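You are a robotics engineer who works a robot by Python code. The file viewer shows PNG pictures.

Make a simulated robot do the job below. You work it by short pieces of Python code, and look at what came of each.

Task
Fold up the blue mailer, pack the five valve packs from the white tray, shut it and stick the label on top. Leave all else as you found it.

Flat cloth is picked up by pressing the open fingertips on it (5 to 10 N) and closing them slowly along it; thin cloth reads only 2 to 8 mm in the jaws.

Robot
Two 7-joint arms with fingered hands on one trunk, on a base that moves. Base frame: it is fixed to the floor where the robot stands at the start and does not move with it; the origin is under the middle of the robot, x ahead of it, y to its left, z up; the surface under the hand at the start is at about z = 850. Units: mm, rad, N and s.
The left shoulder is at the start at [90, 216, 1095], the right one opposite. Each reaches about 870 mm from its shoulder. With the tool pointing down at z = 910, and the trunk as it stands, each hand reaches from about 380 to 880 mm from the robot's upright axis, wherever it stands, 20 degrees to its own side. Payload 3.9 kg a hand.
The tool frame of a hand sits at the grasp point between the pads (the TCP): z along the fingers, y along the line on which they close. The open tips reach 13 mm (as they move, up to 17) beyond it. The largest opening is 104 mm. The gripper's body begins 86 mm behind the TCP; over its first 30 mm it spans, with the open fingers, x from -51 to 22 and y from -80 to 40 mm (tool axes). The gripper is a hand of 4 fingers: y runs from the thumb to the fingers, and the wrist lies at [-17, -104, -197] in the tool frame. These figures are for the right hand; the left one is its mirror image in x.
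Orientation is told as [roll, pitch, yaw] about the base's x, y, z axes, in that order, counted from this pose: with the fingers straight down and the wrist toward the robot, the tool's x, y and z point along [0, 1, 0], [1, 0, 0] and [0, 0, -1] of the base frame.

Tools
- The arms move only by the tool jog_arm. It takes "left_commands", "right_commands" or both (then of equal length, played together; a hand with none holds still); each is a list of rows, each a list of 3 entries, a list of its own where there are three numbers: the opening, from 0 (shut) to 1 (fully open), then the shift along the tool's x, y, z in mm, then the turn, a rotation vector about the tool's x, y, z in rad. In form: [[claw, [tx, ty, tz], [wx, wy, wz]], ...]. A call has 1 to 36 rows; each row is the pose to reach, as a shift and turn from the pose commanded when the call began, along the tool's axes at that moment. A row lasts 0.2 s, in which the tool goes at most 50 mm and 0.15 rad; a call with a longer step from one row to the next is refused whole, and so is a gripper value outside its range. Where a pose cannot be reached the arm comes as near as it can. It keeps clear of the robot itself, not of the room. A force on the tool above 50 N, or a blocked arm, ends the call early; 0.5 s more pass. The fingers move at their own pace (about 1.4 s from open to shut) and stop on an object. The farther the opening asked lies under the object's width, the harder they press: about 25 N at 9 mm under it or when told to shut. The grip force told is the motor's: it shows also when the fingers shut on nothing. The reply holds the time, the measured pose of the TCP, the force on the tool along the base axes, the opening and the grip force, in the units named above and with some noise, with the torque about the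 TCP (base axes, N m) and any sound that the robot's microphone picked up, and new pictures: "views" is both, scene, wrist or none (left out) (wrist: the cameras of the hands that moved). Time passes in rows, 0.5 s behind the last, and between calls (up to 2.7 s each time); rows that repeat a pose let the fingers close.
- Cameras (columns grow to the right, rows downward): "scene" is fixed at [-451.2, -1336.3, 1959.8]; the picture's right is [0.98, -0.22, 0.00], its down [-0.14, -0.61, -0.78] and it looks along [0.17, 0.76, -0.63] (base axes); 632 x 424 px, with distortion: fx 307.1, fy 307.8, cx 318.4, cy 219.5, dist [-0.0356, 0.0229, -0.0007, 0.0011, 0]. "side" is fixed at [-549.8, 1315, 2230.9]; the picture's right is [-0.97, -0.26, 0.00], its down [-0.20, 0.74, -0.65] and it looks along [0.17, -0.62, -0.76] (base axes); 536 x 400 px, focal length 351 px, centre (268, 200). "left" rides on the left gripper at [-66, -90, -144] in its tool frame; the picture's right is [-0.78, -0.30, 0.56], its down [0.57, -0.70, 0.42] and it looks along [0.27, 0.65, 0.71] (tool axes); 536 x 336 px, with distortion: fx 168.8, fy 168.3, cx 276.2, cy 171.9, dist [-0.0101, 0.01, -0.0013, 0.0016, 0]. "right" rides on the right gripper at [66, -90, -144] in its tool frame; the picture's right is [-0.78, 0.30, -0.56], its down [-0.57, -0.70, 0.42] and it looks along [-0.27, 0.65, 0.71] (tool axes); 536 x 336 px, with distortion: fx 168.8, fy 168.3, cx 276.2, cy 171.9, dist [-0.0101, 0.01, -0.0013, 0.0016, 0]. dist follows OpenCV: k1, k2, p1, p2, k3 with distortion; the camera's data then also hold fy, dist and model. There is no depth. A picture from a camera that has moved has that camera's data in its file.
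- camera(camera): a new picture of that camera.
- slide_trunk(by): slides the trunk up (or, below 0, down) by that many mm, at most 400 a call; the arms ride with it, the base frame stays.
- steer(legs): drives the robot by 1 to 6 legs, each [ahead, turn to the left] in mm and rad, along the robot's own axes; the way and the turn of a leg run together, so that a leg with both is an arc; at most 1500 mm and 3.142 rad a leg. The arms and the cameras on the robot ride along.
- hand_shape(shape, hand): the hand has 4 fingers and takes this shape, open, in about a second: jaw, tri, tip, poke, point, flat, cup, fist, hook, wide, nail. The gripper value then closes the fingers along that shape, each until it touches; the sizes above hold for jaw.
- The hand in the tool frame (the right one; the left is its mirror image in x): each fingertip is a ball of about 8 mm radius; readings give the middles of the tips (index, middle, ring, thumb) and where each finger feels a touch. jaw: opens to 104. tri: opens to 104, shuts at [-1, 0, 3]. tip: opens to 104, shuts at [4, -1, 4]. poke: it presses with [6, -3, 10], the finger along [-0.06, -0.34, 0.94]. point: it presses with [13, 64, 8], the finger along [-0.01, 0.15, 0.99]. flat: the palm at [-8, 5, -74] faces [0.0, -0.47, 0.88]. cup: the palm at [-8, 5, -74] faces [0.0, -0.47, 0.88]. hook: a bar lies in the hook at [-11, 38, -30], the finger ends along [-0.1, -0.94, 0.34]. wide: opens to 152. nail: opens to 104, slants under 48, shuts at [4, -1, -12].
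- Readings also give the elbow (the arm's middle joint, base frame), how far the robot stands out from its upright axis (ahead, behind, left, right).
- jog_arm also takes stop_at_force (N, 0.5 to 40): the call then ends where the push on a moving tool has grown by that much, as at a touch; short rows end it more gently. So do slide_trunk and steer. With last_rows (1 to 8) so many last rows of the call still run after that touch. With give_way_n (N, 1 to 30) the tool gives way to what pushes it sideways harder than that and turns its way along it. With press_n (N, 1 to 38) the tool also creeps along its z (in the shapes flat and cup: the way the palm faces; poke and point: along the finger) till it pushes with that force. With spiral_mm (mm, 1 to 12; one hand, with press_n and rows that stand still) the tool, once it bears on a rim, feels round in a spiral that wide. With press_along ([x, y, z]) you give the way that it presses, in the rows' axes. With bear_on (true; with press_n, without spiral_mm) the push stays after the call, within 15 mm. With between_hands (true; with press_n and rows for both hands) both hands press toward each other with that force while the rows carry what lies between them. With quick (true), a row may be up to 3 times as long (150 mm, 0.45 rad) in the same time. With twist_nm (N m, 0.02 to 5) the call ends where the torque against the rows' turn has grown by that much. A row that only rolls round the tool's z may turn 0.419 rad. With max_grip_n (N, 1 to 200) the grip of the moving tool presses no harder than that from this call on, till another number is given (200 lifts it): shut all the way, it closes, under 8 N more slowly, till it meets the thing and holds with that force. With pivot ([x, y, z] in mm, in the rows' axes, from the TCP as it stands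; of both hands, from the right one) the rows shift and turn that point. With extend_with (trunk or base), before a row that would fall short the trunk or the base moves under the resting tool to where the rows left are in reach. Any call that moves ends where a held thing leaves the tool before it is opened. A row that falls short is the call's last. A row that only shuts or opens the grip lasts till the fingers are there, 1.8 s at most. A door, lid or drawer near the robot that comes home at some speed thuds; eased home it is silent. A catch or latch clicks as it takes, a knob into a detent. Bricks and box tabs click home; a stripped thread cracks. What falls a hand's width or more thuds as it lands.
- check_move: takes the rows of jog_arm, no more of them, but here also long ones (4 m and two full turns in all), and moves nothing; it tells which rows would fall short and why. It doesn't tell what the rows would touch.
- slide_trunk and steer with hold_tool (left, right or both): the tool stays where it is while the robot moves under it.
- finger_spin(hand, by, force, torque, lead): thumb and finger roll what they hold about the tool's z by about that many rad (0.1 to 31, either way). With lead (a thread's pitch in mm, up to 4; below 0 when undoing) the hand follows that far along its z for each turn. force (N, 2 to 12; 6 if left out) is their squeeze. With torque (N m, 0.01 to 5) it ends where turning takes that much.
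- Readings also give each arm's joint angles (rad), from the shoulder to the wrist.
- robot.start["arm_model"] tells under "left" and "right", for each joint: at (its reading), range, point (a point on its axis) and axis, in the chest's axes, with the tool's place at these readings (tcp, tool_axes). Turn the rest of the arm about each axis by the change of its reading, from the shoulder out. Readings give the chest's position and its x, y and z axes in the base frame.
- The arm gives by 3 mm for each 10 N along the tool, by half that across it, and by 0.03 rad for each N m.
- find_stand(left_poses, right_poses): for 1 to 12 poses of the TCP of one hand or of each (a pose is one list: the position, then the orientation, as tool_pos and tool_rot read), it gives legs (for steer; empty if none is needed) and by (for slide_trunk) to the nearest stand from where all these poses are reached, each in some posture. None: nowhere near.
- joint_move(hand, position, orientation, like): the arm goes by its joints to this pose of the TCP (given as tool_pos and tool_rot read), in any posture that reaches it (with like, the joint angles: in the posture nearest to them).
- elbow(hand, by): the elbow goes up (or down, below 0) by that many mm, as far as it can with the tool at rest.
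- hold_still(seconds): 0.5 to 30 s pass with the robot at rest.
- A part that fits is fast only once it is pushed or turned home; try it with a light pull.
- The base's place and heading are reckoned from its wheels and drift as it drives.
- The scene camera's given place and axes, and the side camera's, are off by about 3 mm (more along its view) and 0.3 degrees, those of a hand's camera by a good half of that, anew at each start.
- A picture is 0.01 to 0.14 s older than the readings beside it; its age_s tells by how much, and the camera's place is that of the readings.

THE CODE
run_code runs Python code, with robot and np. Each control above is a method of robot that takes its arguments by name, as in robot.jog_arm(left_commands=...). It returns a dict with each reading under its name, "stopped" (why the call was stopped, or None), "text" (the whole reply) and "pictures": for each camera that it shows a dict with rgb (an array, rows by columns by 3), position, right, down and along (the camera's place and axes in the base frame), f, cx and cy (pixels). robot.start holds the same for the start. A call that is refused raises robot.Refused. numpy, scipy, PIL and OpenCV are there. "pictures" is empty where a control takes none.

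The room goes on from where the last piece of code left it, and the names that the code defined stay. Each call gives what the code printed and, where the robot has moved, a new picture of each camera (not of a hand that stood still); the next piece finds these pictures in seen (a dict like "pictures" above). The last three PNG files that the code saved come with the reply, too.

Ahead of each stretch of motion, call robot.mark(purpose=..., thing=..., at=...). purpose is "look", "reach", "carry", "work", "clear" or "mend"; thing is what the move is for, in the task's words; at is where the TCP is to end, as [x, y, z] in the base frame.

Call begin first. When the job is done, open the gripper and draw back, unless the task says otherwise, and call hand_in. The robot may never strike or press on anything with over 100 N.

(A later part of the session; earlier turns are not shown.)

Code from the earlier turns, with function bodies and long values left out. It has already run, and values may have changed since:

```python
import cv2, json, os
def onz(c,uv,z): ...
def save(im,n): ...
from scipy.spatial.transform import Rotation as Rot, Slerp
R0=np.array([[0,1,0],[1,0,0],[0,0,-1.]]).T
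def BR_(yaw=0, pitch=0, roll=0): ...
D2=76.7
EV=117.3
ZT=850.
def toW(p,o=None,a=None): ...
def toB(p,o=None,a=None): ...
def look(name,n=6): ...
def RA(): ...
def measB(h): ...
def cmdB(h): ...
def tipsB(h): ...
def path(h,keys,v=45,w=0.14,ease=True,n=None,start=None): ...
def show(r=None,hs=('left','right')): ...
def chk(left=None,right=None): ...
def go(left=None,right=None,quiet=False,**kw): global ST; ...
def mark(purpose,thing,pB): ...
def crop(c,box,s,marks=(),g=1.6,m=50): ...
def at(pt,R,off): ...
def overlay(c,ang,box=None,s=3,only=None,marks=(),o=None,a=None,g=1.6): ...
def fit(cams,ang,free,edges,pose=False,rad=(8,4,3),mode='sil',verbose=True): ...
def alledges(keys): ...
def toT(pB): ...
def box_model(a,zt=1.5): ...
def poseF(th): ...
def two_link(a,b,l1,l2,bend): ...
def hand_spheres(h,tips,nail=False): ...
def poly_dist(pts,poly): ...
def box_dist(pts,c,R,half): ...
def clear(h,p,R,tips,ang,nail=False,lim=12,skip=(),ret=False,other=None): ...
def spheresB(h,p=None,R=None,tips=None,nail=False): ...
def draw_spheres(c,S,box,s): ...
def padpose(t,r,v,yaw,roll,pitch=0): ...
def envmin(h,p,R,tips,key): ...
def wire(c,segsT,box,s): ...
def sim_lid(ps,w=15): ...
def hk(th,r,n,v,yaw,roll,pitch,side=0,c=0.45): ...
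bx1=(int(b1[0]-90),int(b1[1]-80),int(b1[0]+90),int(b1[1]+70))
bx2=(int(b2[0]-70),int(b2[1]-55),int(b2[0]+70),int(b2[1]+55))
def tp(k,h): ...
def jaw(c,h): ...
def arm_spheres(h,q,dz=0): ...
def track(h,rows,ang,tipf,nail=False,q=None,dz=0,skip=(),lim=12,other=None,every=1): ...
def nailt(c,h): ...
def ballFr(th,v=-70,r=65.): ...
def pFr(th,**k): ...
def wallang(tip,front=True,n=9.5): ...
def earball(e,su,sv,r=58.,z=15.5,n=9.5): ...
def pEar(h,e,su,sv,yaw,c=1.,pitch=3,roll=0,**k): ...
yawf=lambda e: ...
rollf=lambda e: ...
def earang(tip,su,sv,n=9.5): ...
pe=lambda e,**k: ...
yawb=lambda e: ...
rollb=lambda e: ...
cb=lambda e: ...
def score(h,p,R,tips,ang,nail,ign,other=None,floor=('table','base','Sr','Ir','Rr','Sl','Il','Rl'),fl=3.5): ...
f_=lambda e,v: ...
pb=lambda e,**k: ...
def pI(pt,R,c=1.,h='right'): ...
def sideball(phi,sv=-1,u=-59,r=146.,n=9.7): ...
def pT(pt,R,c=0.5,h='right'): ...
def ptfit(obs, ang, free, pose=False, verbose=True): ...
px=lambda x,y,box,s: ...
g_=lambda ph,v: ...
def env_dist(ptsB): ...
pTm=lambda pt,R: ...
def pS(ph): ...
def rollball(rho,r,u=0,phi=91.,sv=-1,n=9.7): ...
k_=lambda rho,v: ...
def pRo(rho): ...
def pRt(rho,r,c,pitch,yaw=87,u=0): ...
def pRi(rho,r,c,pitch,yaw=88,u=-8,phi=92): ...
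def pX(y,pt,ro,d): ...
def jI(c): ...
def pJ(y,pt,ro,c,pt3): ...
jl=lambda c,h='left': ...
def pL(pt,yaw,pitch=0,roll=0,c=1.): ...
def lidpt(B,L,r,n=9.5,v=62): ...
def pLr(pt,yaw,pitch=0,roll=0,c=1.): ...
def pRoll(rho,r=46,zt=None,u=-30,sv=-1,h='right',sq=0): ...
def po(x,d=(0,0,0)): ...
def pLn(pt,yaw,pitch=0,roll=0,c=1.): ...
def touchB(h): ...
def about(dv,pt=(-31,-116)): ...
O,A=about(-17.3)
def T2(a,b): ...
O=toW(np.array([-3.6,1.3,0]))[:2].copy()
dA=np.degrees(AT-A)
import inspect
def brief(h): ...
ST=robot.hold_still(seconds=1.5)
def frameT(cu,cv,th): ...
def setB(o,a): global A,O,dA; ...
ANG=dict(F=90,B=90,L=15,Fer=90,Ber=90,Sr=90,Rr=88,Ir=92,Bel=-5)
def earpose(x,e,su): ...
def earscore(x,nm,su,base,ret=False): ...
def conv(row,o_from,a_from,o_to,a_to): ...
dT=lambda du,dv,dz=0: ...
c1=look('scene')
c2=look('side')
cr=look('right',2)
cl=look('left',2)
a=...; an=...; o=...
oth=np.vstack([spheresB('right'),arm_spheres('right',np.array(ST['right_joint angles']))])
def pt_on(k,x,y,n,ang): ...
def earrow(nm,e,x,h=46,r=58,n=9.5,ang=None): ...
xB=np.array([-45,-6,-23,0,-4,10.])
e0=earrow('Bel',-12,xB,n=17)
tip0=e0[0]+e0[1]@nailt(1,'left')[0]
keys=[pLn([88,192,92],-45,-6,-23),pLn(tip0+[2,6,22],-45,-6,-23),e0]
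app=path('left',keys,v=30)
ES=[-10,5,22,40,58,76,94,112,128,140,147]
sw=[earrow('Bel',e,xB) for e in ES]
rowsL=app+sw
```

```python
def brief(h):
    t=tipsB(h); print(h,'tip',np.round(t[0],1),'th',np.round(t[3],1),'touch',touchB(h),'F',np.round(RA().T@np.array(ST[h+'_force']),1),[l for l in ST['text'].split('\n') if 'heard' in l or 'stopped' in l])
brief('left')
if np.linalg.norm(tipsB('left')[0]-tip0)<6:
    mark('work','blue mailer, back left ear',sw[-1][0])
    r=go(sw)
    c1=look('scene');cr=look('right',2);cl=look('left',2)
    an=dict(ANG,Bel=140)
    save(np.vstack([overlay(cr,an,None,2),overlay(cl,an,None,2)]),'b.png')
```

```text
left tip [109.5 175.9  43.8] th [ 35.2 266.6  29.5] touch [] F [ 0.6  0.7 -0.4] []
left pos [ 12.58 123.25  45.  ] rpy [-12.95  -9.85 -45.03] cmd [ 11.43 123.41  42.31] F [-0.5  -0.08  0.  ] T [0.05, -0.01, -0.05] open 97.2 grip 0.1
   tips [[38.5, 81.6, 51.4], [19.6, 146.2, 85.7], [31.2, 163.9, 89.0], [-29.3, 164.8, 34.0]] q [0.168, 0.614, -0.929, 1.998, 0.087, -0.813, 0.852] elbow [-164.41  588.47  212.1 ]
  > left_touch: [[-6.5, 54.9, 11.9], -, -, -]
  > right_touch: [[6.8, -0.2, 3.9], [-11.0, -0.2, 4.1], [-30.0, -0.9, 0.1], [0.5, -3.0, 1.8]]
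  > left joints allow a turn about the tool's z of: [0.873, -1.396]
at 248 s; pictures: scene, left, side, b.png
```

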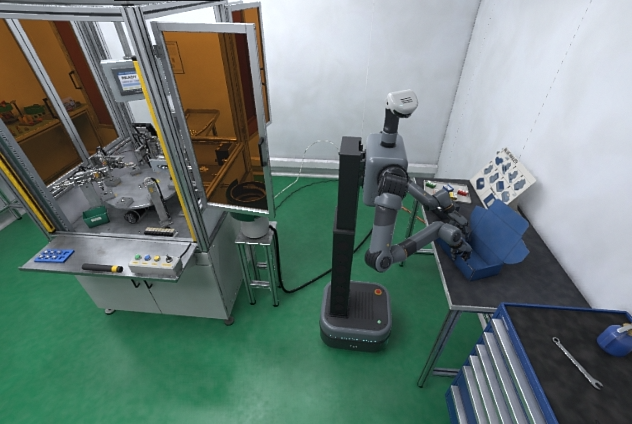

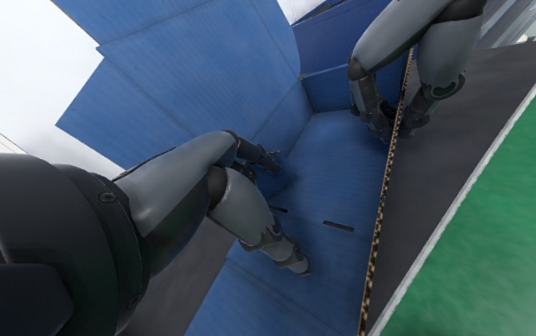

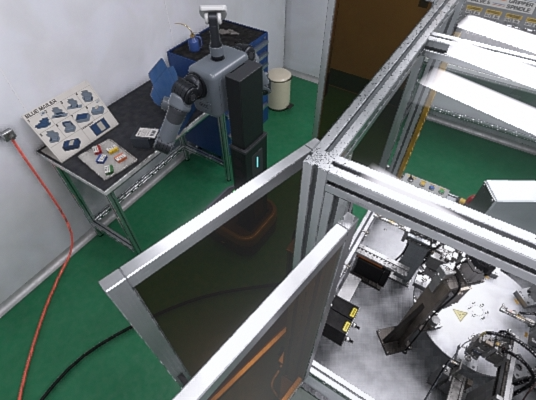

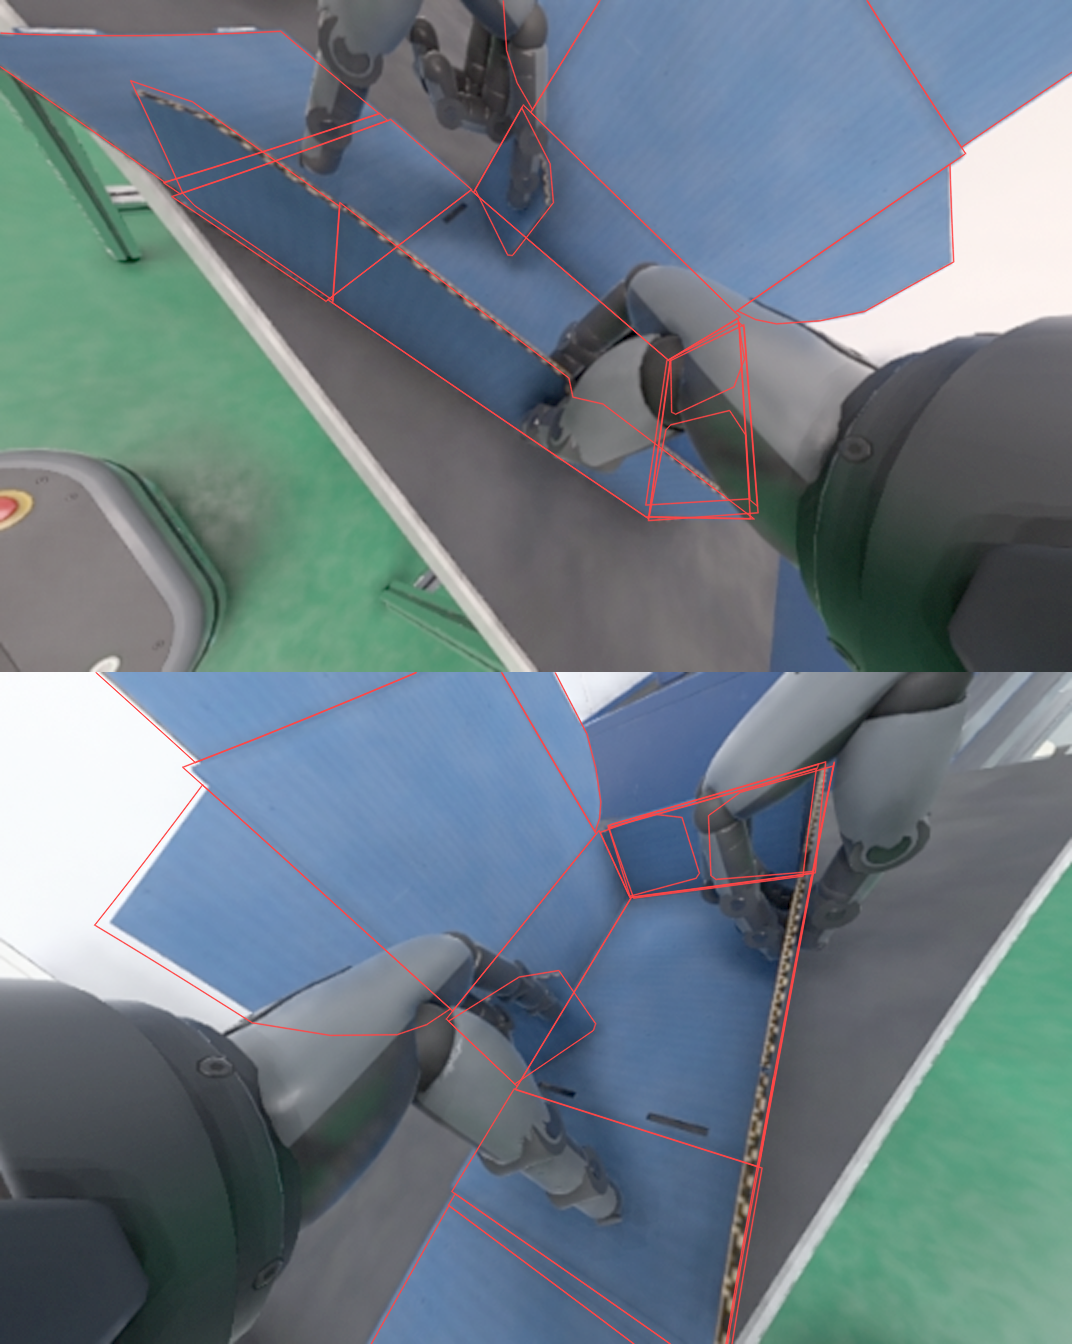

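```python
r=go([earrow('Bel',153,xB),earrow('Bel',159,xB)],quiet=True); brief('left')
ST=robot.hold_still(seconds=1.5); brief('left'); print([l for l in ST['text'].split('\n') if 'mean' in l])
out=[]
for yaw in (-90,-75,-60,-45,-30):
  for pitch in (5,-10,-25):
    for roll in (-35,-25,-12,0):
      for v,z in ((106,52),(112,52),(112,42)):
        sc=[]
        for Bv in (82.5,91):
            a_=dict(ANG,B=Bv,Bel=76); p,R,c=pLn(pt_on('B',D2+z,v,-9.5,a_),yaw,pitch,roll)
            r=clear('left',p,R,nailt(1,'left'),a_,nail=True,lim=25,ret=True,other=oth)
            s=[(d+(8 if (part=='index' and k in('B','Bel')) else 0),part+'/'+k) for d,part,k in r if not(part=='index_tip' and k in('B','Bel'))]
            sc.append(min(s) if s else (25,''))
        out.append((min(sc),yaw,pitch,roll,v,z))
out.sort(reverse=True)
for o_ in out[:15]: print(o_)
```

```text
left tip [48.8 74.5 48.7] th [-19.7 159.5  31.2] touch [[55.6, 71.6, 43.1], None, None, None] F [-0.   1.4 -0.5] []
left tip [47.5 74.  50.2] th [-21.  159.   32.6] touch [[55.2, 72.2, 50.0], None, None, None] F [-0.4 -0.2  0.3] []
['left_mean force: [-0.75, 0.13, -0.11]', 'right_mean force: [1.04, -0.84, 5.38]']
((13.9, 'index/L'), -75, 5, -35, 112, 42)
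((13.7, 'index/L'), -90, 5, -35, 112, 42)
((10.0, 'index/L'), -75, 5, -35, 112, 52)
((9.9, 'index/L'), -75, 5, -35, 106, 52)
((9.7, 'index/L'), -90, -10, -35, 112, 52)
((9.6, 'thumb_tip/table'), -90, -10, -25, 112, 42)
((9.6, 'index/L'), -75, -10, -35, 112, 52)
((9.6, 'index/L'), -90, 5, -35, 112, 52)
((9.6, 'index/L'), -90, 5, -35, 106, 52)
((9.5, 'index/L'), -90, -10, -35, 106, 52)
((9.1, 'index/Dl'), -90, 5, -25, 112, 42)
((9.0, 'index/L'), -75, -10, -35, 106, 52)
((7.6, 'thumb_tip/table'), -90, -10, -35, 112, 42)
((7.1, 'palm/Dl'), -60, 5, -35, 112, 42)
((6.6, 'index/L'), -90, -10, -25, 112, 52)
at 251 s; pictures: scene, left, side
```

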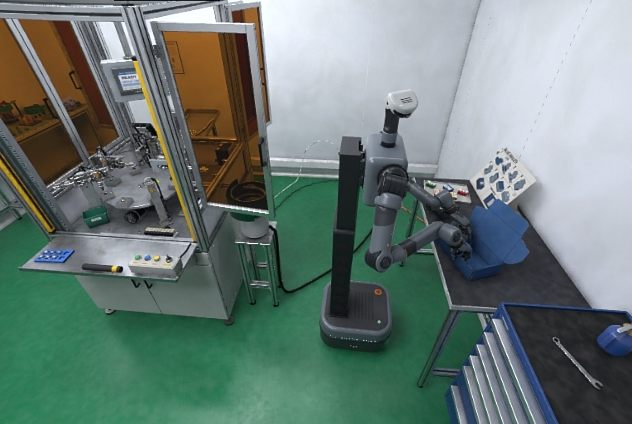

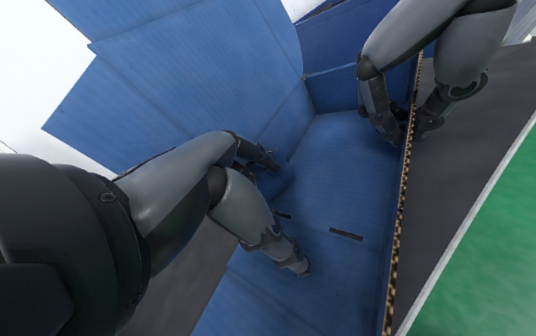

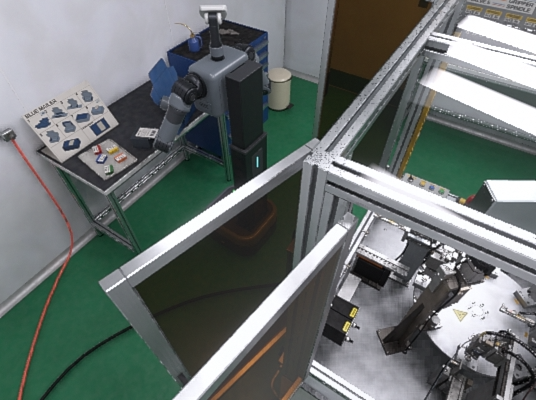

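```python
base=dict(ANG,Bel=80)
out=[]
for yaw in (-55,-45,-35,-25):
  for p0,dp in ((-30,10),(-22,0),(-22,12),(-35,25)):
    for r0,dr in ((-12,0),(-5,-15),(-20,0),(0,-25)):
        x=np.array([yaw,p0,r0,0,dp,dr]); sc=[]
        for e in (0,40,80,115,155):
            p,R,c=earrow('Fel',e,x); a_=dict(base,Fel=e)
            r=clear('left',p,R,nailt(1,'left'),a_,nail=True,lim=25,ret=True,other=oth)
            s=[(d+(10 if (part=='index' and k=='Fel') else 0),part+'/'+k) for d,part,k in r if not(part=='index_tip' and k in('Fel',))]
            sc.append(min(s) if s else (25,''))
        out.append((min(sc),x.tolist(),[round(s[0]) for s in sc]))
out.sort(reverse=True)
for o_ in out[:12]: print(o_)
```

```text
((12.0, 'thumb_tip/Il'), [-45, -35, 0, 0, 25, -25], [15, 15, 12, 14, 16])
((12.0, 'thumb_tip/Il'), [-45, -35, -5, 0, 25, -15], [14, 15, 12, 14, 14])
((11.9, 'index/Fel'), [-45, -22, 0, 0, 12, -25], [12, 13, 14, 17, 16])
((10.7, 'index/Fel'), [-45, -22, -5, 0, 12, -15], [11, 12, 14, 16, 14])
((10.2, 'middle/F'), [-45, -35, -12, 0, 25, 0], [12, 15, 12, 15, 10])
((9.9, 'index/Fel'), [-45, -35, -20, 0, 25, 0], [10, 15, 11, 14, 14])
((9.4, 'thumb_tip/Il'), [-55, -22, -5, 0, 12, -15], [10, 12, 9, 14, 17])
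((9.3, 'thumb_tip/Il'), [-55, -22, 0, 0, 12, -25], [11, 12, 9, 13, 18])
((9.1, 'index/Fel'), [-45, -22, -12, 0, 12, 0], [9, 12, 14, 14, 10])
((8.0, 'index/Fel'), [-55, -22, -12, 0, 12, 0], [8, 12, 10, 15, 14])
((7.3, 'index/Fel'), [-45, -22, -20, 0, 12, 0], [7, 12, 15, 17, 14])
((6.0, 'index/Fel'), [-55, -22, -20, 0, 12, 0], [6, 11, 8, 13, 17])
at 251 s; pictures: none, as the robot has not moved
```

```python
xF=np.array([-45,-26,-4,0,14,-18.])
f0=earrow('Fel',0,xF,n=18); tf0=f0[0]+f0[1]@nailt(1,'left')[0]; print(tf0)
keys=[earrow('Bel',130,xB),earrow('Bel',100,xB,h=50),earrow('Bel',72,xB,h=62,n=12),pLn([-15,172,92],-45,-18,-10),pLn([-70,178,95],-45,-24,-5),pLn(tf0+[-3,1,28],-45,-26,-4),f0]
app=path('left',keys,v=32)
ES=[2,18,36,54,72,90,108,126,142,153,159]
sw=[earrow('Fel',e,xF) for e in ES]
track('left',app+sw,lambda i:dict(ANG,Bel=[150,130,105,80][min(i,3)],Fel=0 if i<len(app) else ES[i-len(app)]),nailt,nail=True,lim=14,other=oth)
chk(left=app+sw)
```

```text
[-98.09 175.3   46.02]
0 [  9. 125.  42.] q [ 0.2  0.6 -0.9  2.   0.1 -0.8  0.9]   | index_tip/Bel:6 index/Bel:8
1 [ -5. 152.  46.] q [ 0.1  0.7 -0.9  2.1  0.1 -0.8  0.8]   | 
2 [ -3. 181.  54.] q [ 0.1  0.8 -0.9  2.2  0.2 -0.7  0.8]   | 
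3 [ -4. 205.  65.] q [-0.   0.9 -0.8  2.2  0.2 -0.7  0.8]   | 
4 [-31. 217.  73.] q [-0.2  0.9 -0.8  2.3 -0.1 -0.7  0.9]   | 
5 [-61. 222.  75.] q [-0.4  0.8 -0.8  2.3 -0.3 -0.6  0.9]   | 
6 [-91. 225.  73.] q [-0.5  0.7 -0.8  2.3 -0.6 -0.5  0.9]   | 
7 [-120.  224.   64.] q [-0.7  0.6 -0.8  2.3 -0.8 -0.4  0.9]   | index_tip/Fel:11
8 [-130.  222.   37.] q [-0.8  0.5 -0.7  2.1 -0.9 -0.2  0.9]   | index_tip/Fel:10
9 [-127.  222.   22.] q [-0.8  0.4 -0.7  2.1 -1.  -0.2  0.9]   | index_tip/Fel:8 index/Fel:10
10 [-117.  222.   23.] q [-0.7  0.4 -0.7  2.1 -0.9 -0.2  0.9]   | index_tip/Fel:-0 index/Fel:2
11 [-101.  222.   25.] q [-0.6  0.6 -0.8  2.1 -0.8 -0.3  1. ]   | index_tip/Fel:-0 index/Fel:3
12 [-84. 217.  28.] q [-0.5  0.7 -0.8  2.1 -0.6 -0.4  1. ]   | index_tip/Fel:0 index/Fel:3
13 [-69. 207.  30.] q [-0.4  0.7 -0.8  2.1 -0.5 -0.4  1. ]   | index_tip/Fel:-0 index/Fel:4
14 [-59. 192.  32.] q [-0.2  0.7 -0.9  2.1 -0.4 -0.5  1. ]   | index_tip/Fel:-0 index/Fel:5
15 [-53. 175.  34.] q [-0.2  0.7 -0.9  2.1 -0.3 -0.5  1. ]   | index_tip/Fel:0 index/Fel:6
16 [-53. 157.  35.] q [-0.1  0.7 -1.   2.1 -0.2 -0.6  1. ]   | index_tip/Fel:-0 index/Fel:6 thumb_tip/Sl:13
17 [-59. 140.  36.] q [-0.   0.7 -1.   2.1 -0.1 -0.6  1. ]   | index_tip/Fel:-0 index/Fel:7
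18 [-69. 126.  37.] q [ 0.   0.7 -1.   2.1 -0.1 -0.6  1. ]   | index_tip/Fel:-0 index/Fel:7
19 [-77. 119.  36.] q [ 0.   0.6 -1.   2.1 -0.1 -0.7  1. ]   | index_tip/Fel:-0 index/Fel:7
20 [-82. 116.  36.] q [ 0.   0.6 -1.   2.1 -0.1 -0.7  1. ]   | index_tip/Fel:-0 index/Fel:6 middle/F:10 middle/Fel:10 middle_tip/F:11 middle_tip/Fel:11
21 rows: every row is in reach
left fingertips at the last pose, as now bent (base frame): [[443.0, -375.0, 895.0], [428.0, -307.0, 924.0], [439.0, -289.0, 924.0], [373.0, -296.0, 875.0]]
at 252 s; pictures: scene, side
```

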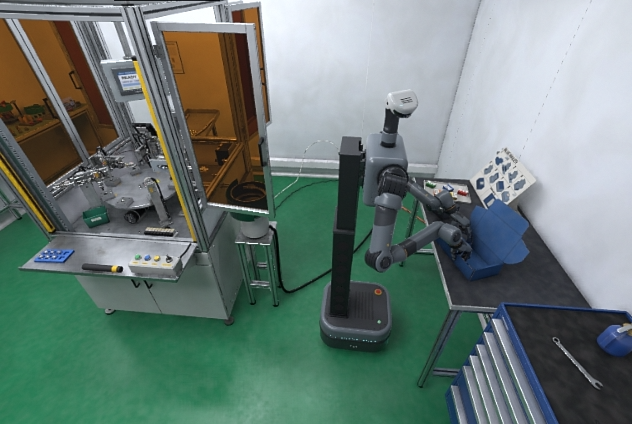

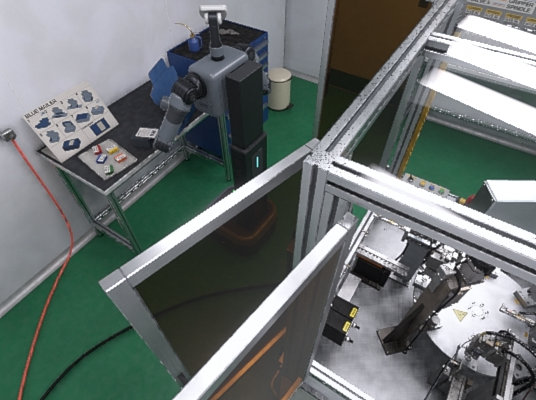

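```python
mark('reach','blue mailer, front left ear',app[-1][0])
r=go(app,quiet=True); brief('left'); print(ST['left_joint angles'])
cr0=look('right',2)
if np.linalg.norm(tipsB('left')[0]-tf0)<7:
    mark('work','blue mailer, front left ear',sw[-1][0])
    r=go(sw)
    ST=robot.hold_still(seconds=1.5); brief('left'); print([l for l in ST['text'].split('\n') if 'mean' in l])
cr=look('right',2);cl=look('left',2)
an=dict(ANG,Bel=80,Fel=150)
save(np.vstack([overlay(cr0,dict(ANG,Bel=80),None,2),overlay(cr,an,None,2),overlay(cl,an,None,2)]),'b.png')
```

```text
left tip [-97.  175.8  46. ] th [-165.1  260.2   -3.3] touch [] F [0.5 0.4 0. ] []
[-0.782, 0.41, -0.723, 2.094, -0.939, -0.204, 0.894]
left pos [-82.81 115.94  37.2 ] rpy [-22.69 -11.46 -44.68] cmd [-82.27 115.55  36.08] F [ 0.11  0.2  -0.3 ] T [-0.04, 0.0, 0.05] open 104.1 grip 0.0
   tips [[-50.5, 66.8, 50.9], [-71.4, 143.9, 73.5], [-59.2, 161.5, 73.1], [-124.8, 156.9, 24.6]] q [-0.019, 0.613, -1.012, 2.086, -0.08, -0.672, 0.972] elbow [-216.39  611.36  204.9 ]
  > left_touch: [[-18.3, 56.6, 5.2], -, -, -]
  > right_touch: [[5.6, 0.9, 4.1], [-10.7, -0.4, 4.5], [-30.2, -1.0, 0.4], [-0.3, -3.0, 1.7]]
  > left joints allow a turn about the tool's z of: [4.363, -1.222]
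left tip [-50.7  66.7  50.7] th [-124.7  156.7   24.9] touch [[-57.6, 64.8, 50.6], None, None, None] F [1.3 0.4 0.7] []
['left_mean force: [0.55, 0.33, -0.33]', 'right_mean force: [-0.29, -0.38, 5.67]']
at 258 s; pictures: scene, left, side
```

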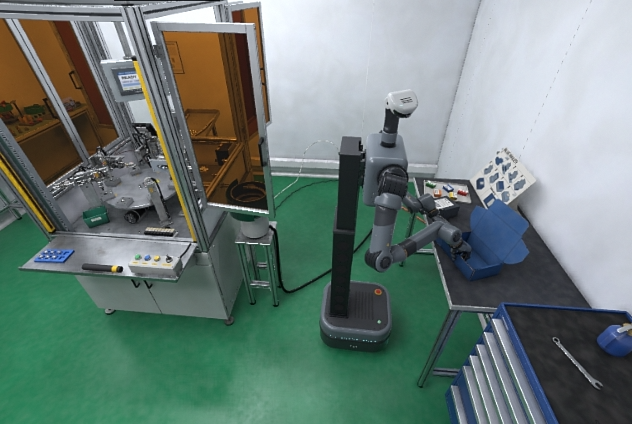

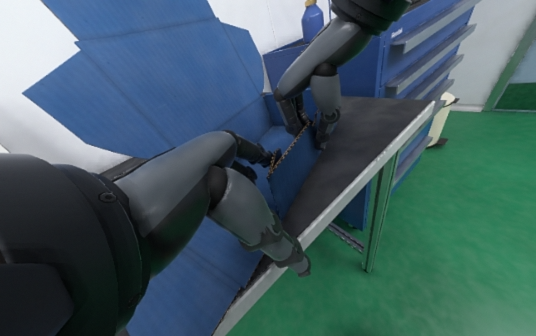

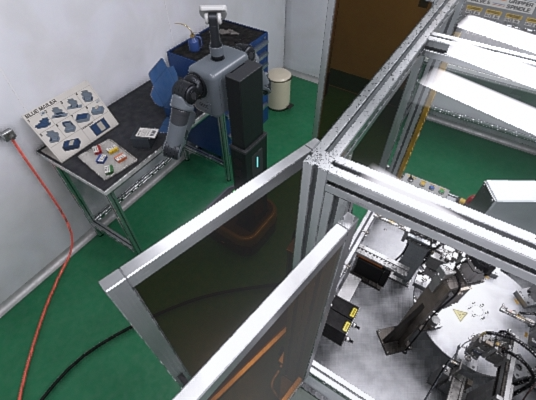

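```python
c1=look('scene');c2=look('side')
an,o,a=fit([cr0],dict(ANG,Bel=80),['Bel'],alledges(['Bel']),rad=(8,4,3))
an2,o,a=fit([cr,c1,c2],dict(an,Fel=152),['L','B','F'],alledges(['L','T','Dl','Dr','F','Il','Sl']),pose=True,rad=(5,3,3))
save(overlay(cr0,an,(0,0,400,250),3),'a.png')
save(overlay(cr,an2,(0,0,400,250),3,o=o,a=a),'b.png')
```

```text
{'Bel': 90.9} n [5] med 0.95 
{'L': -7.6, 'B': 83.6, 'F': 85.0} n [49, 86, 60] med 0.36 ('pose', array([ 0.63, -1.38]), np.float64(-0.15))
at 258 s; pictures: a.png, b.png
```

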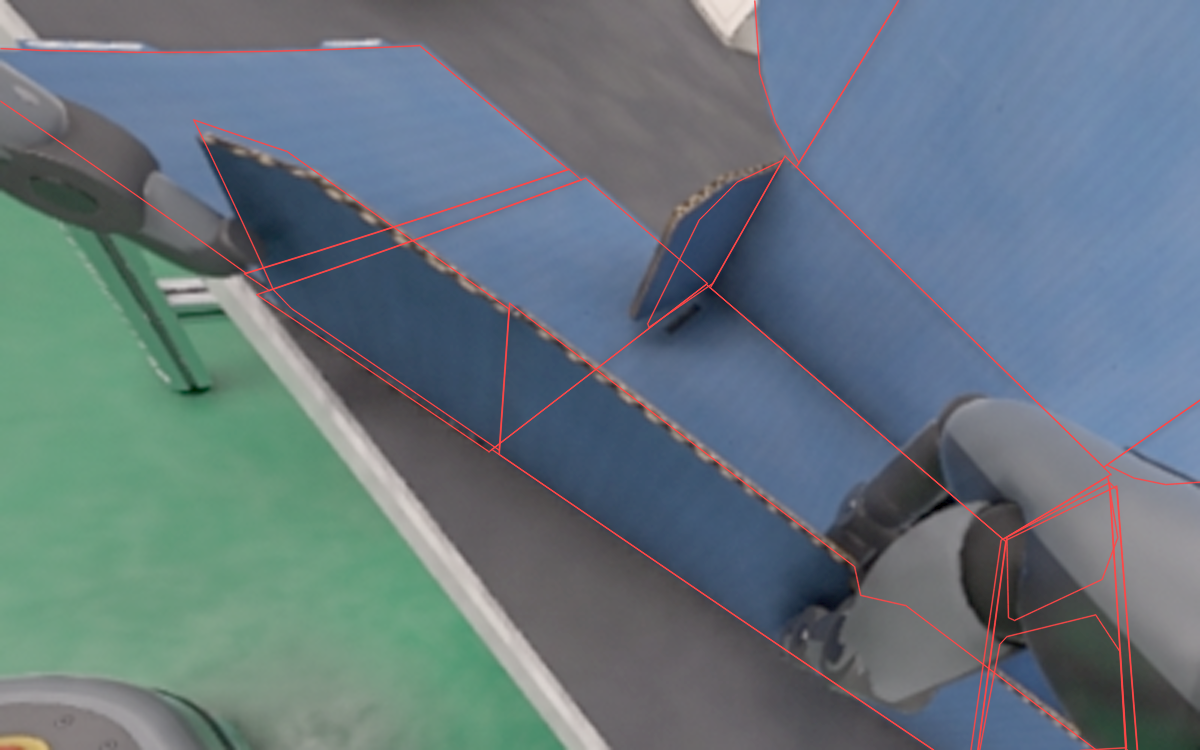

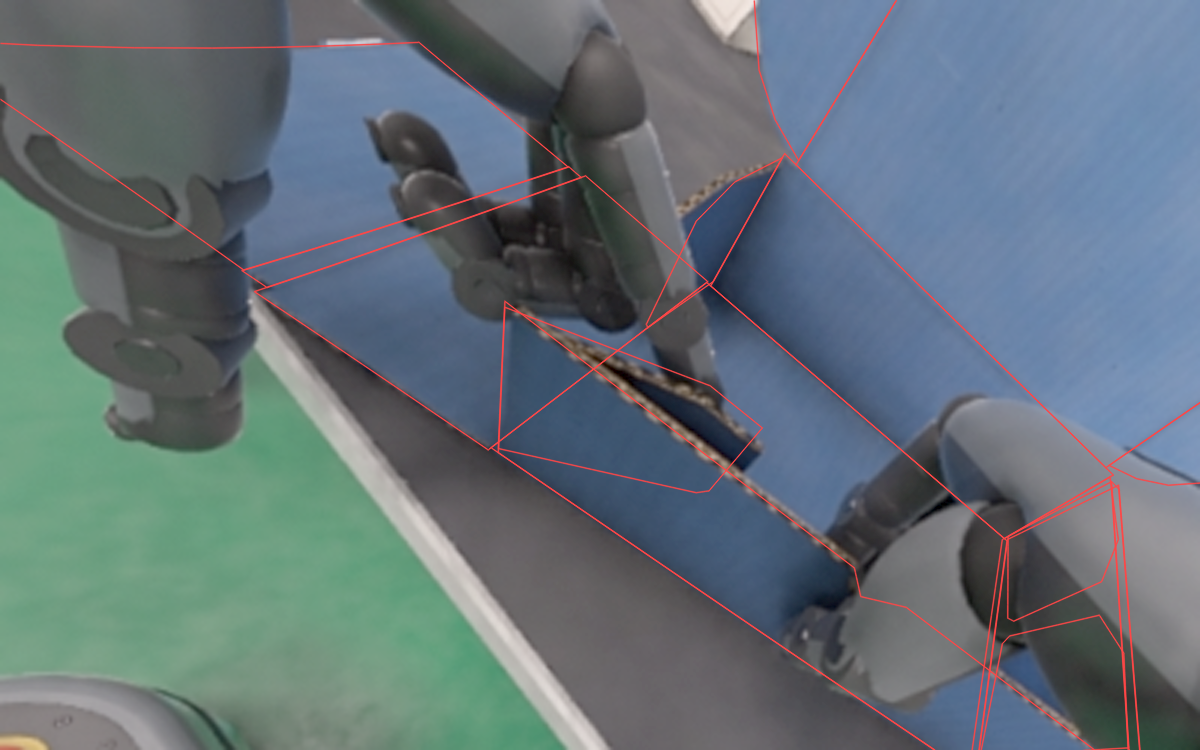

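```python
setB(o,a); ANG.update(L=-7.5,B=83.5,F=85.3,Bel=83,Fel=88)
print(toT(np.zeros(3)),-dA)
im=crop(cr,(60,80,220,260),6,g=1.2); save(im,'a.png')
g=cr['rgb'].astype(float)
for y in (130,170,210,250,290,330):
    row=g[y].mean(1); x0=int(np.argmax(np.convolve(row,np.ones(5),'same')[60:300]))+60
    print(y,x0,row[x0-10:x0+9].round().astype(int).tolist())
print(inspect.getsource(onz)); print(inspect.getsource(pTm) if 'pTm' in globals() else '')
```

```text
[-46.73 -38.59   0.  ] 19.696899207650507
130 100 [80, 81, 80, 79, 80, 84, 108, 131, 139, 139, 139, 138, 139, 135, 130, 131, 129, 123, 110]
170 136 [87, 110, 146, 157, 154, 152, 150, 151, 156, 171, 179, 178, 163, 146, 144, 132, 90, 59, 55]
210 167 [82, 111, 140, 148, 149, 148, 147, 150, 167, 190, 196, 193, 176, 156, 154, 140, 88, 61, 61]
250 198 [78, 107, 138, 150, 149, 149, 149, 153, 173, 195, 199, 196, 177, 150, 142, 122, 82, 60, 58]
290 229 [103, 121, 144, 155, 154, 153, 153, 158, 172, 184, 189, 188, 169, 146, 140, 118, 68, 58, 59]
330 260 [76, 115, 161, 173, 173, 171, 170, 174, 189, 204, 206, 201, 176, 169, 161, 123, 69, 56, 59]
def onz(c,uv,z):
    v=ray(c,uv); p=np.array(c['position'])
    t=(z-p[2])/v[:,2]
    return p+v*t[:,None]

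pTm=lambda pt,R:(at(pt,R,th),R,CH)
at 258 s; pictures: a.png
```

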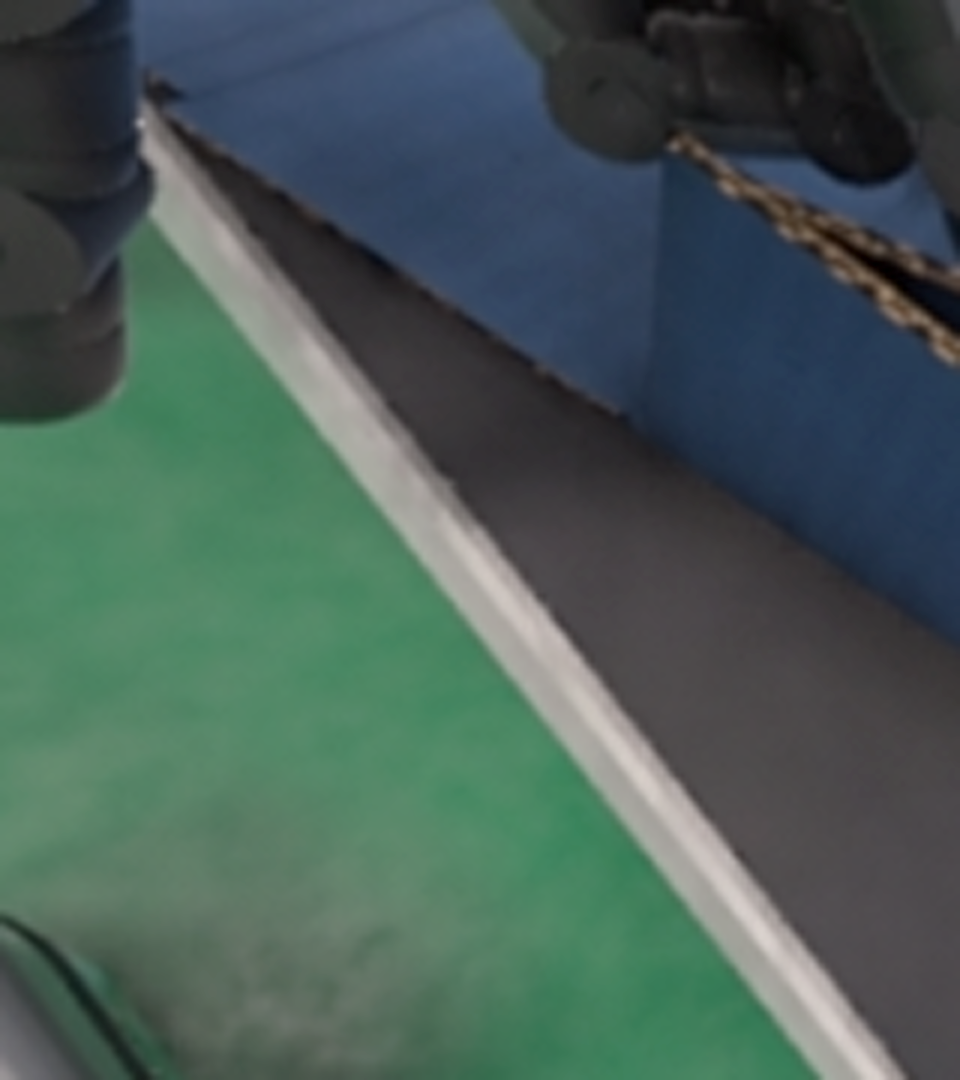

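```python
for uv in ([134,170],[165,210],[196,250],[258,330],[141.5,170],[172.7,210],[265.5,330]):
    print(uv,toT(toB(onz(cr,np.array([uv],float),ZT)[0])).round(1))
SH=dT(-11,0)   # shift of the box toward the front
O_3,A_3=O.copy(),A
pRh,RRh=cmdB('right')
O_4=toW(SH)[:2]; setB(O_4,A)
othR=np.vstack([spheresB('right',measB('right')[0]+SH,measB('right')[1]),arm_spheres('right',np.array(ST['right_joint angles']))+np.r_[SH,0]])
CHk=0.56
def pTl(pt,yaw,pitch,roll,c=CHk): R=BR_(yaw,pitch,roll); return (at(pt,R,nailt(c,'left')[3]),R,c)
PH=[-4,8,30,60,90]
def pSl(ph):
    g=lambda v:float(np.interp(ph,PH,v))
    return pTl(sideball(ph,sv=1,u=g([-58,-55,-45,-32,-25]),r=g([149,146,141,137,134])),g([-52,-54,-62,-76,-88]),g([-33,-33,-28,-22,-16]),g([0,0,0,0,0]))
phs=[-4,0,6,14,24,36,48,60,72,82,90]
rows=[pSl(p) for p in phs]
print([toT(sideball(-4,1,-58,149)).round()])
track('left',rows,lambda i:dict(ANG,Sl=max(0,phs[i])),nailt,nail=True,lim=16,other=othR)
setB(O_3,A_3)
```

```text
[134, 170] [-190.9   38.5    0. ]
[165, 210] [-191.    -7.5    0. ]
[196, 250] [-191.   -53.7    0. ]
[258, 330] [-191.  -146.2    0. ]
[141.5, 170] [-186.3   36.     0. ]
[172.7, 210] [-186.1  -11.2    0. ]
[265.5, 330] [-186.3 -152.7    0. ]
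[array([-203.,  194.,  -19.])]
0 [-35. 240.  -4.] q [-0.6  0.4 -0.5  1.9 -0.9  0.1  0.9]   | thumb_tip/table:4 thumb/Il:6 index_tip/Il:9 thumb_tip/Il:9 index_tip/Rl:12 index_tip/table:12 middle/Il:12
1 [-35. 240.   6.] q [-0.6  0.4 -0.5  1.9 -0.9  0.1  0.9]   | thumb_tip/Il:-1 thumb/Il:0 thumb_tip/table:3
2 [-34. 238.  22.] q [-0.6  0.5 -0.6  2.  -0.8  0.   1. ]   | thumb_tip/Il:-0 thumb/Il:0 thumb_tip/table:4
3 [-32. 233.  41.] q [-0.5  0.7 -0.6  2.  -0.8 -0.1  1. ]   | thumb_tip/Il:-0 thumb/Il:1
4 [-29. 223.  63.] q [-0.3  0.9 -0.8  2.1 -0.7 -0.2  1.1]   | thumb_tip/Il:-0 thumb/Il:2
5 [-26. 206.  87.] q [-0.1  1.1 -0.9  2.2 -0.5 -0.3  1.2]   | thumb_tip/Il:-0 thumb/Il:5
6 [-24. 185. 107.] q [ 0.2  1.2 -1.1  2.3 -0.3 -0.4  1.1]   | thumb_tip/Il:-0 thumb/Il:8 ring/Il:16
7 [-22. 160. 123.] q [ 0.5  1.2 -1.3  2.3 -0.1 -0.4  1.1]   | thumb_tip/Il:-0 thumb/Il:12 ring/Il:14 ring_tip/Il:15
8 [-22. 134. 134.] q [ 0.7  1.2 -1.4  2.3  0.1 -0.4  1. ]   | thumb_tip/Il:-0 ring/Il:13 ring_tip/Il:14 thumb/Il:16
9 [-23. 110. 138.] q [ 0.9  1.1 -1.5  2.2  0.2 -0.4  0.9]   | thumb_tip/Il:-0 ring/Il:12 ring_tip/Il:13
10 [-23.  91. 139.] q [ 1.   1.  -1.6  2.2  0.3 -0.4  0.9]   | thumb_tip/Il:-0 ring/Il:12 ring_tip/Il:12 middle_tip/Il:16
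at 258 s; pictures: none, as the robot has not moved
```

```python
SH=dT(-15,0); setB(O_3,A_3); O_4=toW(SH)[:2]; setB(O_4,A_3)
pm,Rm=measB('right')
othR=np.vstack([spheresB('right',pm+SH,Rm),arm_spheres('right',np.array(ST['right_joint angles']))+np.r_[SH,0]])
def pTj(pt,yaw,pitch,roll,c,h='left'): R=BR_(yaw,pitch,roll); return (at(pt,R,jaw(c,h)[3]),R,c)
PH=[-4,8,30,60,90]
def pSl(ph):
    g=lambda v:float(np.interp(ph,PH,v))
    return pTj(sideball(ph,sv=1,u=g([-59,-56,-46,-35,-30]),r=g([150,147,143,141,140])),g([-52,-54,-63,-77,-88]),g([-46,-45,-40,-36,-36]),0,g([0.25,0.27,0.35,0.45,0.5]))
phs=[-4,0,6,14,24,36,48,60,72,82,90]
rows1=[pSl(p) for p in phs]; angs=[dict(ANG,Sl=max(0,p),Bel=min(90,83+max(0,p-30)/8),Fel=min(90,88+max(0,p-60)/15)) for p in phs]
# thumb rolls: rho, r, pitch, c
TR=[(12,55,-38,.5),(26,51,-41,.48),(40,45,-45,.44),(50,36,-48,.34),(52,27,-48,.22),(52,23,-44,.2)]
rows2=[pTj(rollball(rho,r,u=-30,phi=90,sv=1),-90,pi,0,c) for rho,r,pi,c in TR]
def angroll(rho): return dict(ANG,Sl=90,Bel=90,Fel=90,Rl=rho/2 if rho<130 else 65+(rho-130)*0.1,Il=rho/2 if rho<130 else rho-65-(rho-130)*0.1)
angs+=[angroll(t[0]) for t in TR]
def pFT(f,t,h='left',u=-30):
    d=f-t; sep=np.hypot(d[1],d[2]); c=np.clip((sep-17)/102,0,1); R=BR_(-90,-np.degrees(np.arctan2(d[2],abs(d[1]))))
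    return (at((f+t)/2,R,np.array([0,0,3.5])),R,c)
HO=[(58,58,(118,99)),(64,52,(128,88)),(72,48,(132,77)),(82,46,(132,71))]
rows3=[pFT(rollball(rho,r,u=-30,phi=90,sv=1),np.array([-30,t[0],t[1]],float)) for rho,r,t in HO]; angs+=[angroll(t[0]) for t in HO]
RH=[94,108,122,136,150,162,172]
rows4=[pRoll(rho,sv=1,h='left') for rho in RH]; angs+=[angroll(t) for t in RH]
allr=rows1+rows2+rows3+rows4
q=track('left',allr,lambda i:angs[i],jaw,lim=11,other=othR)
print([round(r[2],2) for r in allr])
print([int(Rot.from_matrix(r[1]@R0.T).as_euler('xyz',degrees=True)[1]) for r in allr])
setB(O_3,A_3)
```

```text
0 [-51. 258.  -1.] q [-0.8  0.1 -0.3  1.8 -0.8  0.6  0.6]   | index_tip/Il:0 middle_tip/Il:0 ring_tip/Il:3 index_tip/table:3 middle_tip/table:3 thumb/Il:5 ring_tip/table:6
1 [-50. 258.   9.] q [-0.8  0.2 -0.4  1.8 -0.8  0.5  0.6]   | thumb_tip/Il:-3 thumb/Il:-2 thumb_tip/table:8 index_tip/Il:11 middle_tip/Il:11
2 [-48. 256.  25.] q [-0.8  0.2 -0.4  1.9 -0.8  0.5  0.7]   | thumb_tip/Il:-3 thumb/Il:-2 thumb_tip/table:8
3 [-45. 251.  46.] q [-0.7  0.3 -0.4  1.9 -0.9  0.4  0.8]   | thumb_tip/Il:-2 thumb/Il:-2
4 [-40. 240.  70.] q [-0.7  0.5 -0.4  2.  -0.9  0.3  1. ]   | thumb_tip/Il:-1 thumb/Il:-0
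5 [-36. 223.  97.] q [-0.5  0.7 -0.5  2.1 -0.9  0.2  1.2]   | thumb_tip/Il:-0 thumb/Il:2
6 [-32. 201. 120.] q [-0.3  0.9 -0.7  2.1 -0.9  0.1  1.4]   | thumb_tip/Il:-0 thumb/Il:5
7 [-29. 175. 139.] q [-0.   1.1 -0.8  2.1 -0.9  0.   1.5]   | thumb_tip/Il:-0 thumb/Il:8
8 [-29. 147. 153.] q [ 0.2  1.1 -1.   2.1 -0.8  0.   1.6]   | thumb_tip/Il:-0
9 [-29. 123. 161.] q [ 0.4  1.1 -1.1  2.1 -0.8  0.   1.6]   | thumb_tip/Il:-0
10 [-29. 103. 163.] q [ 0.5  1.  -1.1  2.  -0.8  0.1  1.7]   | thumb_tip/Il:-0
11 [-30.  91. 163.] q [ 0.4  1.  -1.1  2.  -0.8  0.1  1.6]   | thumb_tip/Il:-0
12 [-30.  81. 158.] q [ 0.3  0.9 -1.   1.9 -0.8  0.2  1.5]   | thumb_tip/Il:-0
13 [-30.  75. 149.] q [ 0.2  0.8 -0.9  1.9 -0.8  0.3  1.4]   | thumb_tip/Il:-0
14 [-30.  80. 136.] q [ 0.1  0.7 -0.8  1.8 -0.8  0.4  1.3]   | thumb_tip/Il:-0
15 [-30.  90. 125.] q [ 0.1  0.7 -0.8  1.8 -0.8  0.4  1.2]   | thumb_tip/Il:-0 middle_tip/Il:6 index_tip/Il:6 ring_tip/Il:10
16 [-30.  93. 121.] q [ 0.1  0.7 -0.9  1.8 -0.8  0.3  1.3]   | thumb_tip/Il:-0 middle_tip/Il:3 index_tip/Il:3 ring_tip/Il:7
17 [-30.  97. 114.] q [ 0.7  1.  -1.4  1.9 -0.9  0.   1.9]   | middle_tip/Il:-0 index_tip/Il:0 ring_tip/Il:4 thumb_tip/Il:5 thumb_tip/Rl:6 middle/Il:11
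18 [-30. 102. 105.] q [ 0.7  1.  -1.4  1.9 -0.9  0.   1.9]   | middle_tip/Il:-0 index_tip/Il:0 ring_tip/Il:4 thumb_tip/Rl:4 thumb_tip/Il:4 thumb_tip/Sl:5 thumb_tip/Fel:8
19 [-30. 104.  95.] q [ 0.6  1.  -1.3  1.9 -0.9  0.1  1.8]   | middle_tip/Il:-0 index_tip/Il:0 thumb_tip/Rl:3 thumb_tip/Sl:3 ring_tip/Il:4 thumb_tip/Fel:6 thumb_tip/Il:8
20 [-30. 103.  88.] q [ 0.8  1.  -1.5  1.9 -0.9  0.   1.9]   | middle_tip/Il:-0 index_tip/Il:0 thumb_tip/Sl:3 ring_tip/Il:4 thumb_tip/Rl:4 thumb_tip/Fel:6 thumb_tip/Il:11
21 [-30. 101.  81.] q [ 1.   1.  -1.7  1.9 -0.9 -0.1  2. ]   | middle_tip/Il:-0 index_tip/Il:-0 thumb_tip/Sl:2 ring_tip/Il:3 thumb_tip/Fel:5 thumb_tip/Rl:5
22 [-30. 100.  73.] q [ 1.3  0.9 -2.   1.9 -0.7 -0.1  2.1]   | middle_tip/Il:-0 index_tip/Il:-0 thumb_tip/Sl:2 ring_tip/Il:3 thumb_tip/Fel:4 thumb_tip/Rl:8
23 [-30. 101.  64.] q [ 1.5  0.8 -2.2  1.9 -0.6 -0.2  2.1]   | index_tip/Il:-0 middle_tip/Il:-0 thumb_tip/Sl:2 ring_tip/Il:3 thumb_tip/Fel:4 thumb_tip/Rl:9 thumb/Rl:10
24 [-30. 103.  56.] q [ 1.6  0.7 -2.2  1.8 -0.5 -0.2  2.1]   | index_tip/Il:-0 middle_tip/Il:-0 thumb_tip/Sl:2 ring_tip/Il:2 thumb_tip/Fel:4 thumb/Sl:10 thumb/Rl:11
25 [-30. 106.  48.] q [ 1.6  0.7 -2.3  1.8 -0.5 -0.2  2.1]   | index_tip/Il:-0 middle_tip/Il:-0 thumb_tip/Sl:2 ring_tip/Il:2 thumb_tip/Fel:4 thumb/Sl:9
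26 [-30. 110.  42.] q [ 1.7  0.6 -2.3  1.8 -0.4 -0.2  2.2]   | index_tip/Il:-0 middle_tip/Il:-0 ring_tip/Il:1 thumb_tip/Sl:2 thumb_tip/Fel:4 thumb/Sl:10
27 [-30. 114.  38.] q [ 1.7  0.6 -2.3  1.8 -0.4 -0.2  2.2]   | index_tip/Il:-0 middle_tip/Il:-0 ring_tip/Il:1 thumb_tip/Sl:2 thumb_tip/Fel:4 thumb/Sl:10 index_tip/Fel:10
[0.25, 0.26, 0.27, 0.29, 0.33, 0.37, 0.41, 0.45, 0.47, 0.49, 0.5, 0.5, 0.48, 0.44, 0.34, 0.22, 0.2, np.float64(0.34), np.float64(0.43), np.float64(0.48), np.float64(0.49), np.float64(0.48), np.float64(0.47), np.float64(0.44), np.float64(0.39), np.float64(0.32), np.float64(0.24), np.float64(0.17)]
[-46, -45, -45, -43, -41, -39, -37, -35, -36, -35, -36, -38, -40, -45, -48, -48, -43, -27, -26, -27, -24, -19, -12, -7, -3, 0, 1, 2]
at 258 s; pictures: none, as the robot has not moved
```

```python
setB(O_3,A_3)
pre=(np.array([-76,290,48.])+SH,BR_(-52,-40,0),1.)
keys=[earrow('Fel',135,xF),earrow('Fel',105,xF),earrow('Fel',76,xF,h=52,n=12),pLn([-35,195,75],-48,-28,-5),pre]
rowsL=path('left',keys,v=34)
n=len(rowsL); pr,Rr_=cmdB('right')
w=np.clip((np.arange(n)+1-4)/(n-4),0,1); w=0.5-0.5*np.cos(np.pi*w)
rowsR=[(pr+SH*x,Rr_,0.) for x in w]
track('left',rowsL,lambda i:dict(ANG,Fel=[150,135,105,88][min(i,3)]),nailt,nail=True,lim=14,other=oth)
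mark('reach','blue mailer, left side panel',rowsL[-1][0])
r=go(rowsL,rowsR,quiet=True)
setB(O_4,A_3); show()
c1=look('scene');c2=look('side');cr=look('right',2);cl=look('left',2)
an,o,a=fit([cr,c1,c2],ANG,['L','B','F'],alledges(['L','T','Dl','Dr','F','Il','Sl']),pose=True,rad=(6,3,3))
save(overlay(cr,an,(0,0,400,250),3,o=o,a=a),'a.png'); save(overlay(cl,an,None,2,o=o,a=a),'b.png')
```

```text
0 [-69. 126.  37.] q [-0.   0.6 -1.   2.1 -0.1 -0.6  1. ]   | index_tip/Fel:8
1 [-54. 155.  36.] q [-0.1  0.7 -0.9  2.1 -0.2 -0.6  1. ]   | thumb_tip/table:14 thumb_tip/Sl:14
2 [-58. 188.  39.] q [-0.2  0.7 -0.9  2.1 -0.3 -0.5  1. ]   | 
3 [-60. 220.  46.] q [-0.4  0.7 -0.8  2.2 -0.5 -0.4  1. ]   | 
4 [-63. 253.  49.] q [-0.6  0.6 -0.6  2.1 -0.7 -0.1  0.9]   | 
5 [-80. 282.  49.] q [-0.9  0.4 -0.4  2.1 -0.8  0.2  0.8]   | 
6 [-90. 295.  48.] q [-0.9  0.3 -0.4  2.1 -0.8  0.4  0.7]   | 
left pos [-77.6  293.31  49.2 ] rpy [  0.34 -39.59 -52.21] cmd [-76. 290.  48.] F [ 0.1 -0.  -0.1] T [-0.01, 0.0, -0.05] open 101.8 grip 0.0
   tips [[-58.2, 248.9, 83.0], [-88.8, 325.5, 81.9], [-78.7, 343.9, 86.1], [-105.7, 329.4, 10.3]] q [-0.934, 0.365, -0.396, 2.075, -0.785, 0.344, 0.703] elbow [-461.17  617.13  283.6 ]
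right pos [-78.61  -1.98  34.8 ] rpy [-0.11 -0.23  2.04] cmd [-79.12  -1.19  34.5 ] F [-0.85 -1.27  6.8 ] T [-0.0, -0.01, -0.01] open 0.0 grip 16.1
   tips [[-73.1, 5.9, 30.4], [-72.5, -13.3, 30.7], [-72.7, -32.0, 36.2], [-87.5, -2.3, 32.6]] q [-0.239, 0.567, -0.543, 2.224, 0.168, -1.07, 0.295] elbow [-531.1   -54.04  207.8 ]
  > right_touch: [[6.8, 1.6, 4.4], [-10.9, -0.7, 4.2], [-30.2, -0.6, 0.8], [0.1, -2.9, 1.6]]
  > left joints allow a turn about the tool's z of: [5.411, -0.524]
  > right joints allow a turn about the tool's z of: [1.222, -4.887]
{'L': -5.9, 'B': 82.3, 'F': 86.3} n [75, 79, 74] med 0.41 ('pose', array([-1.17, -1.25]), np.float64(-1.33))
at 260 s; pictures: scene, right, left, side, a.png, b.png
```

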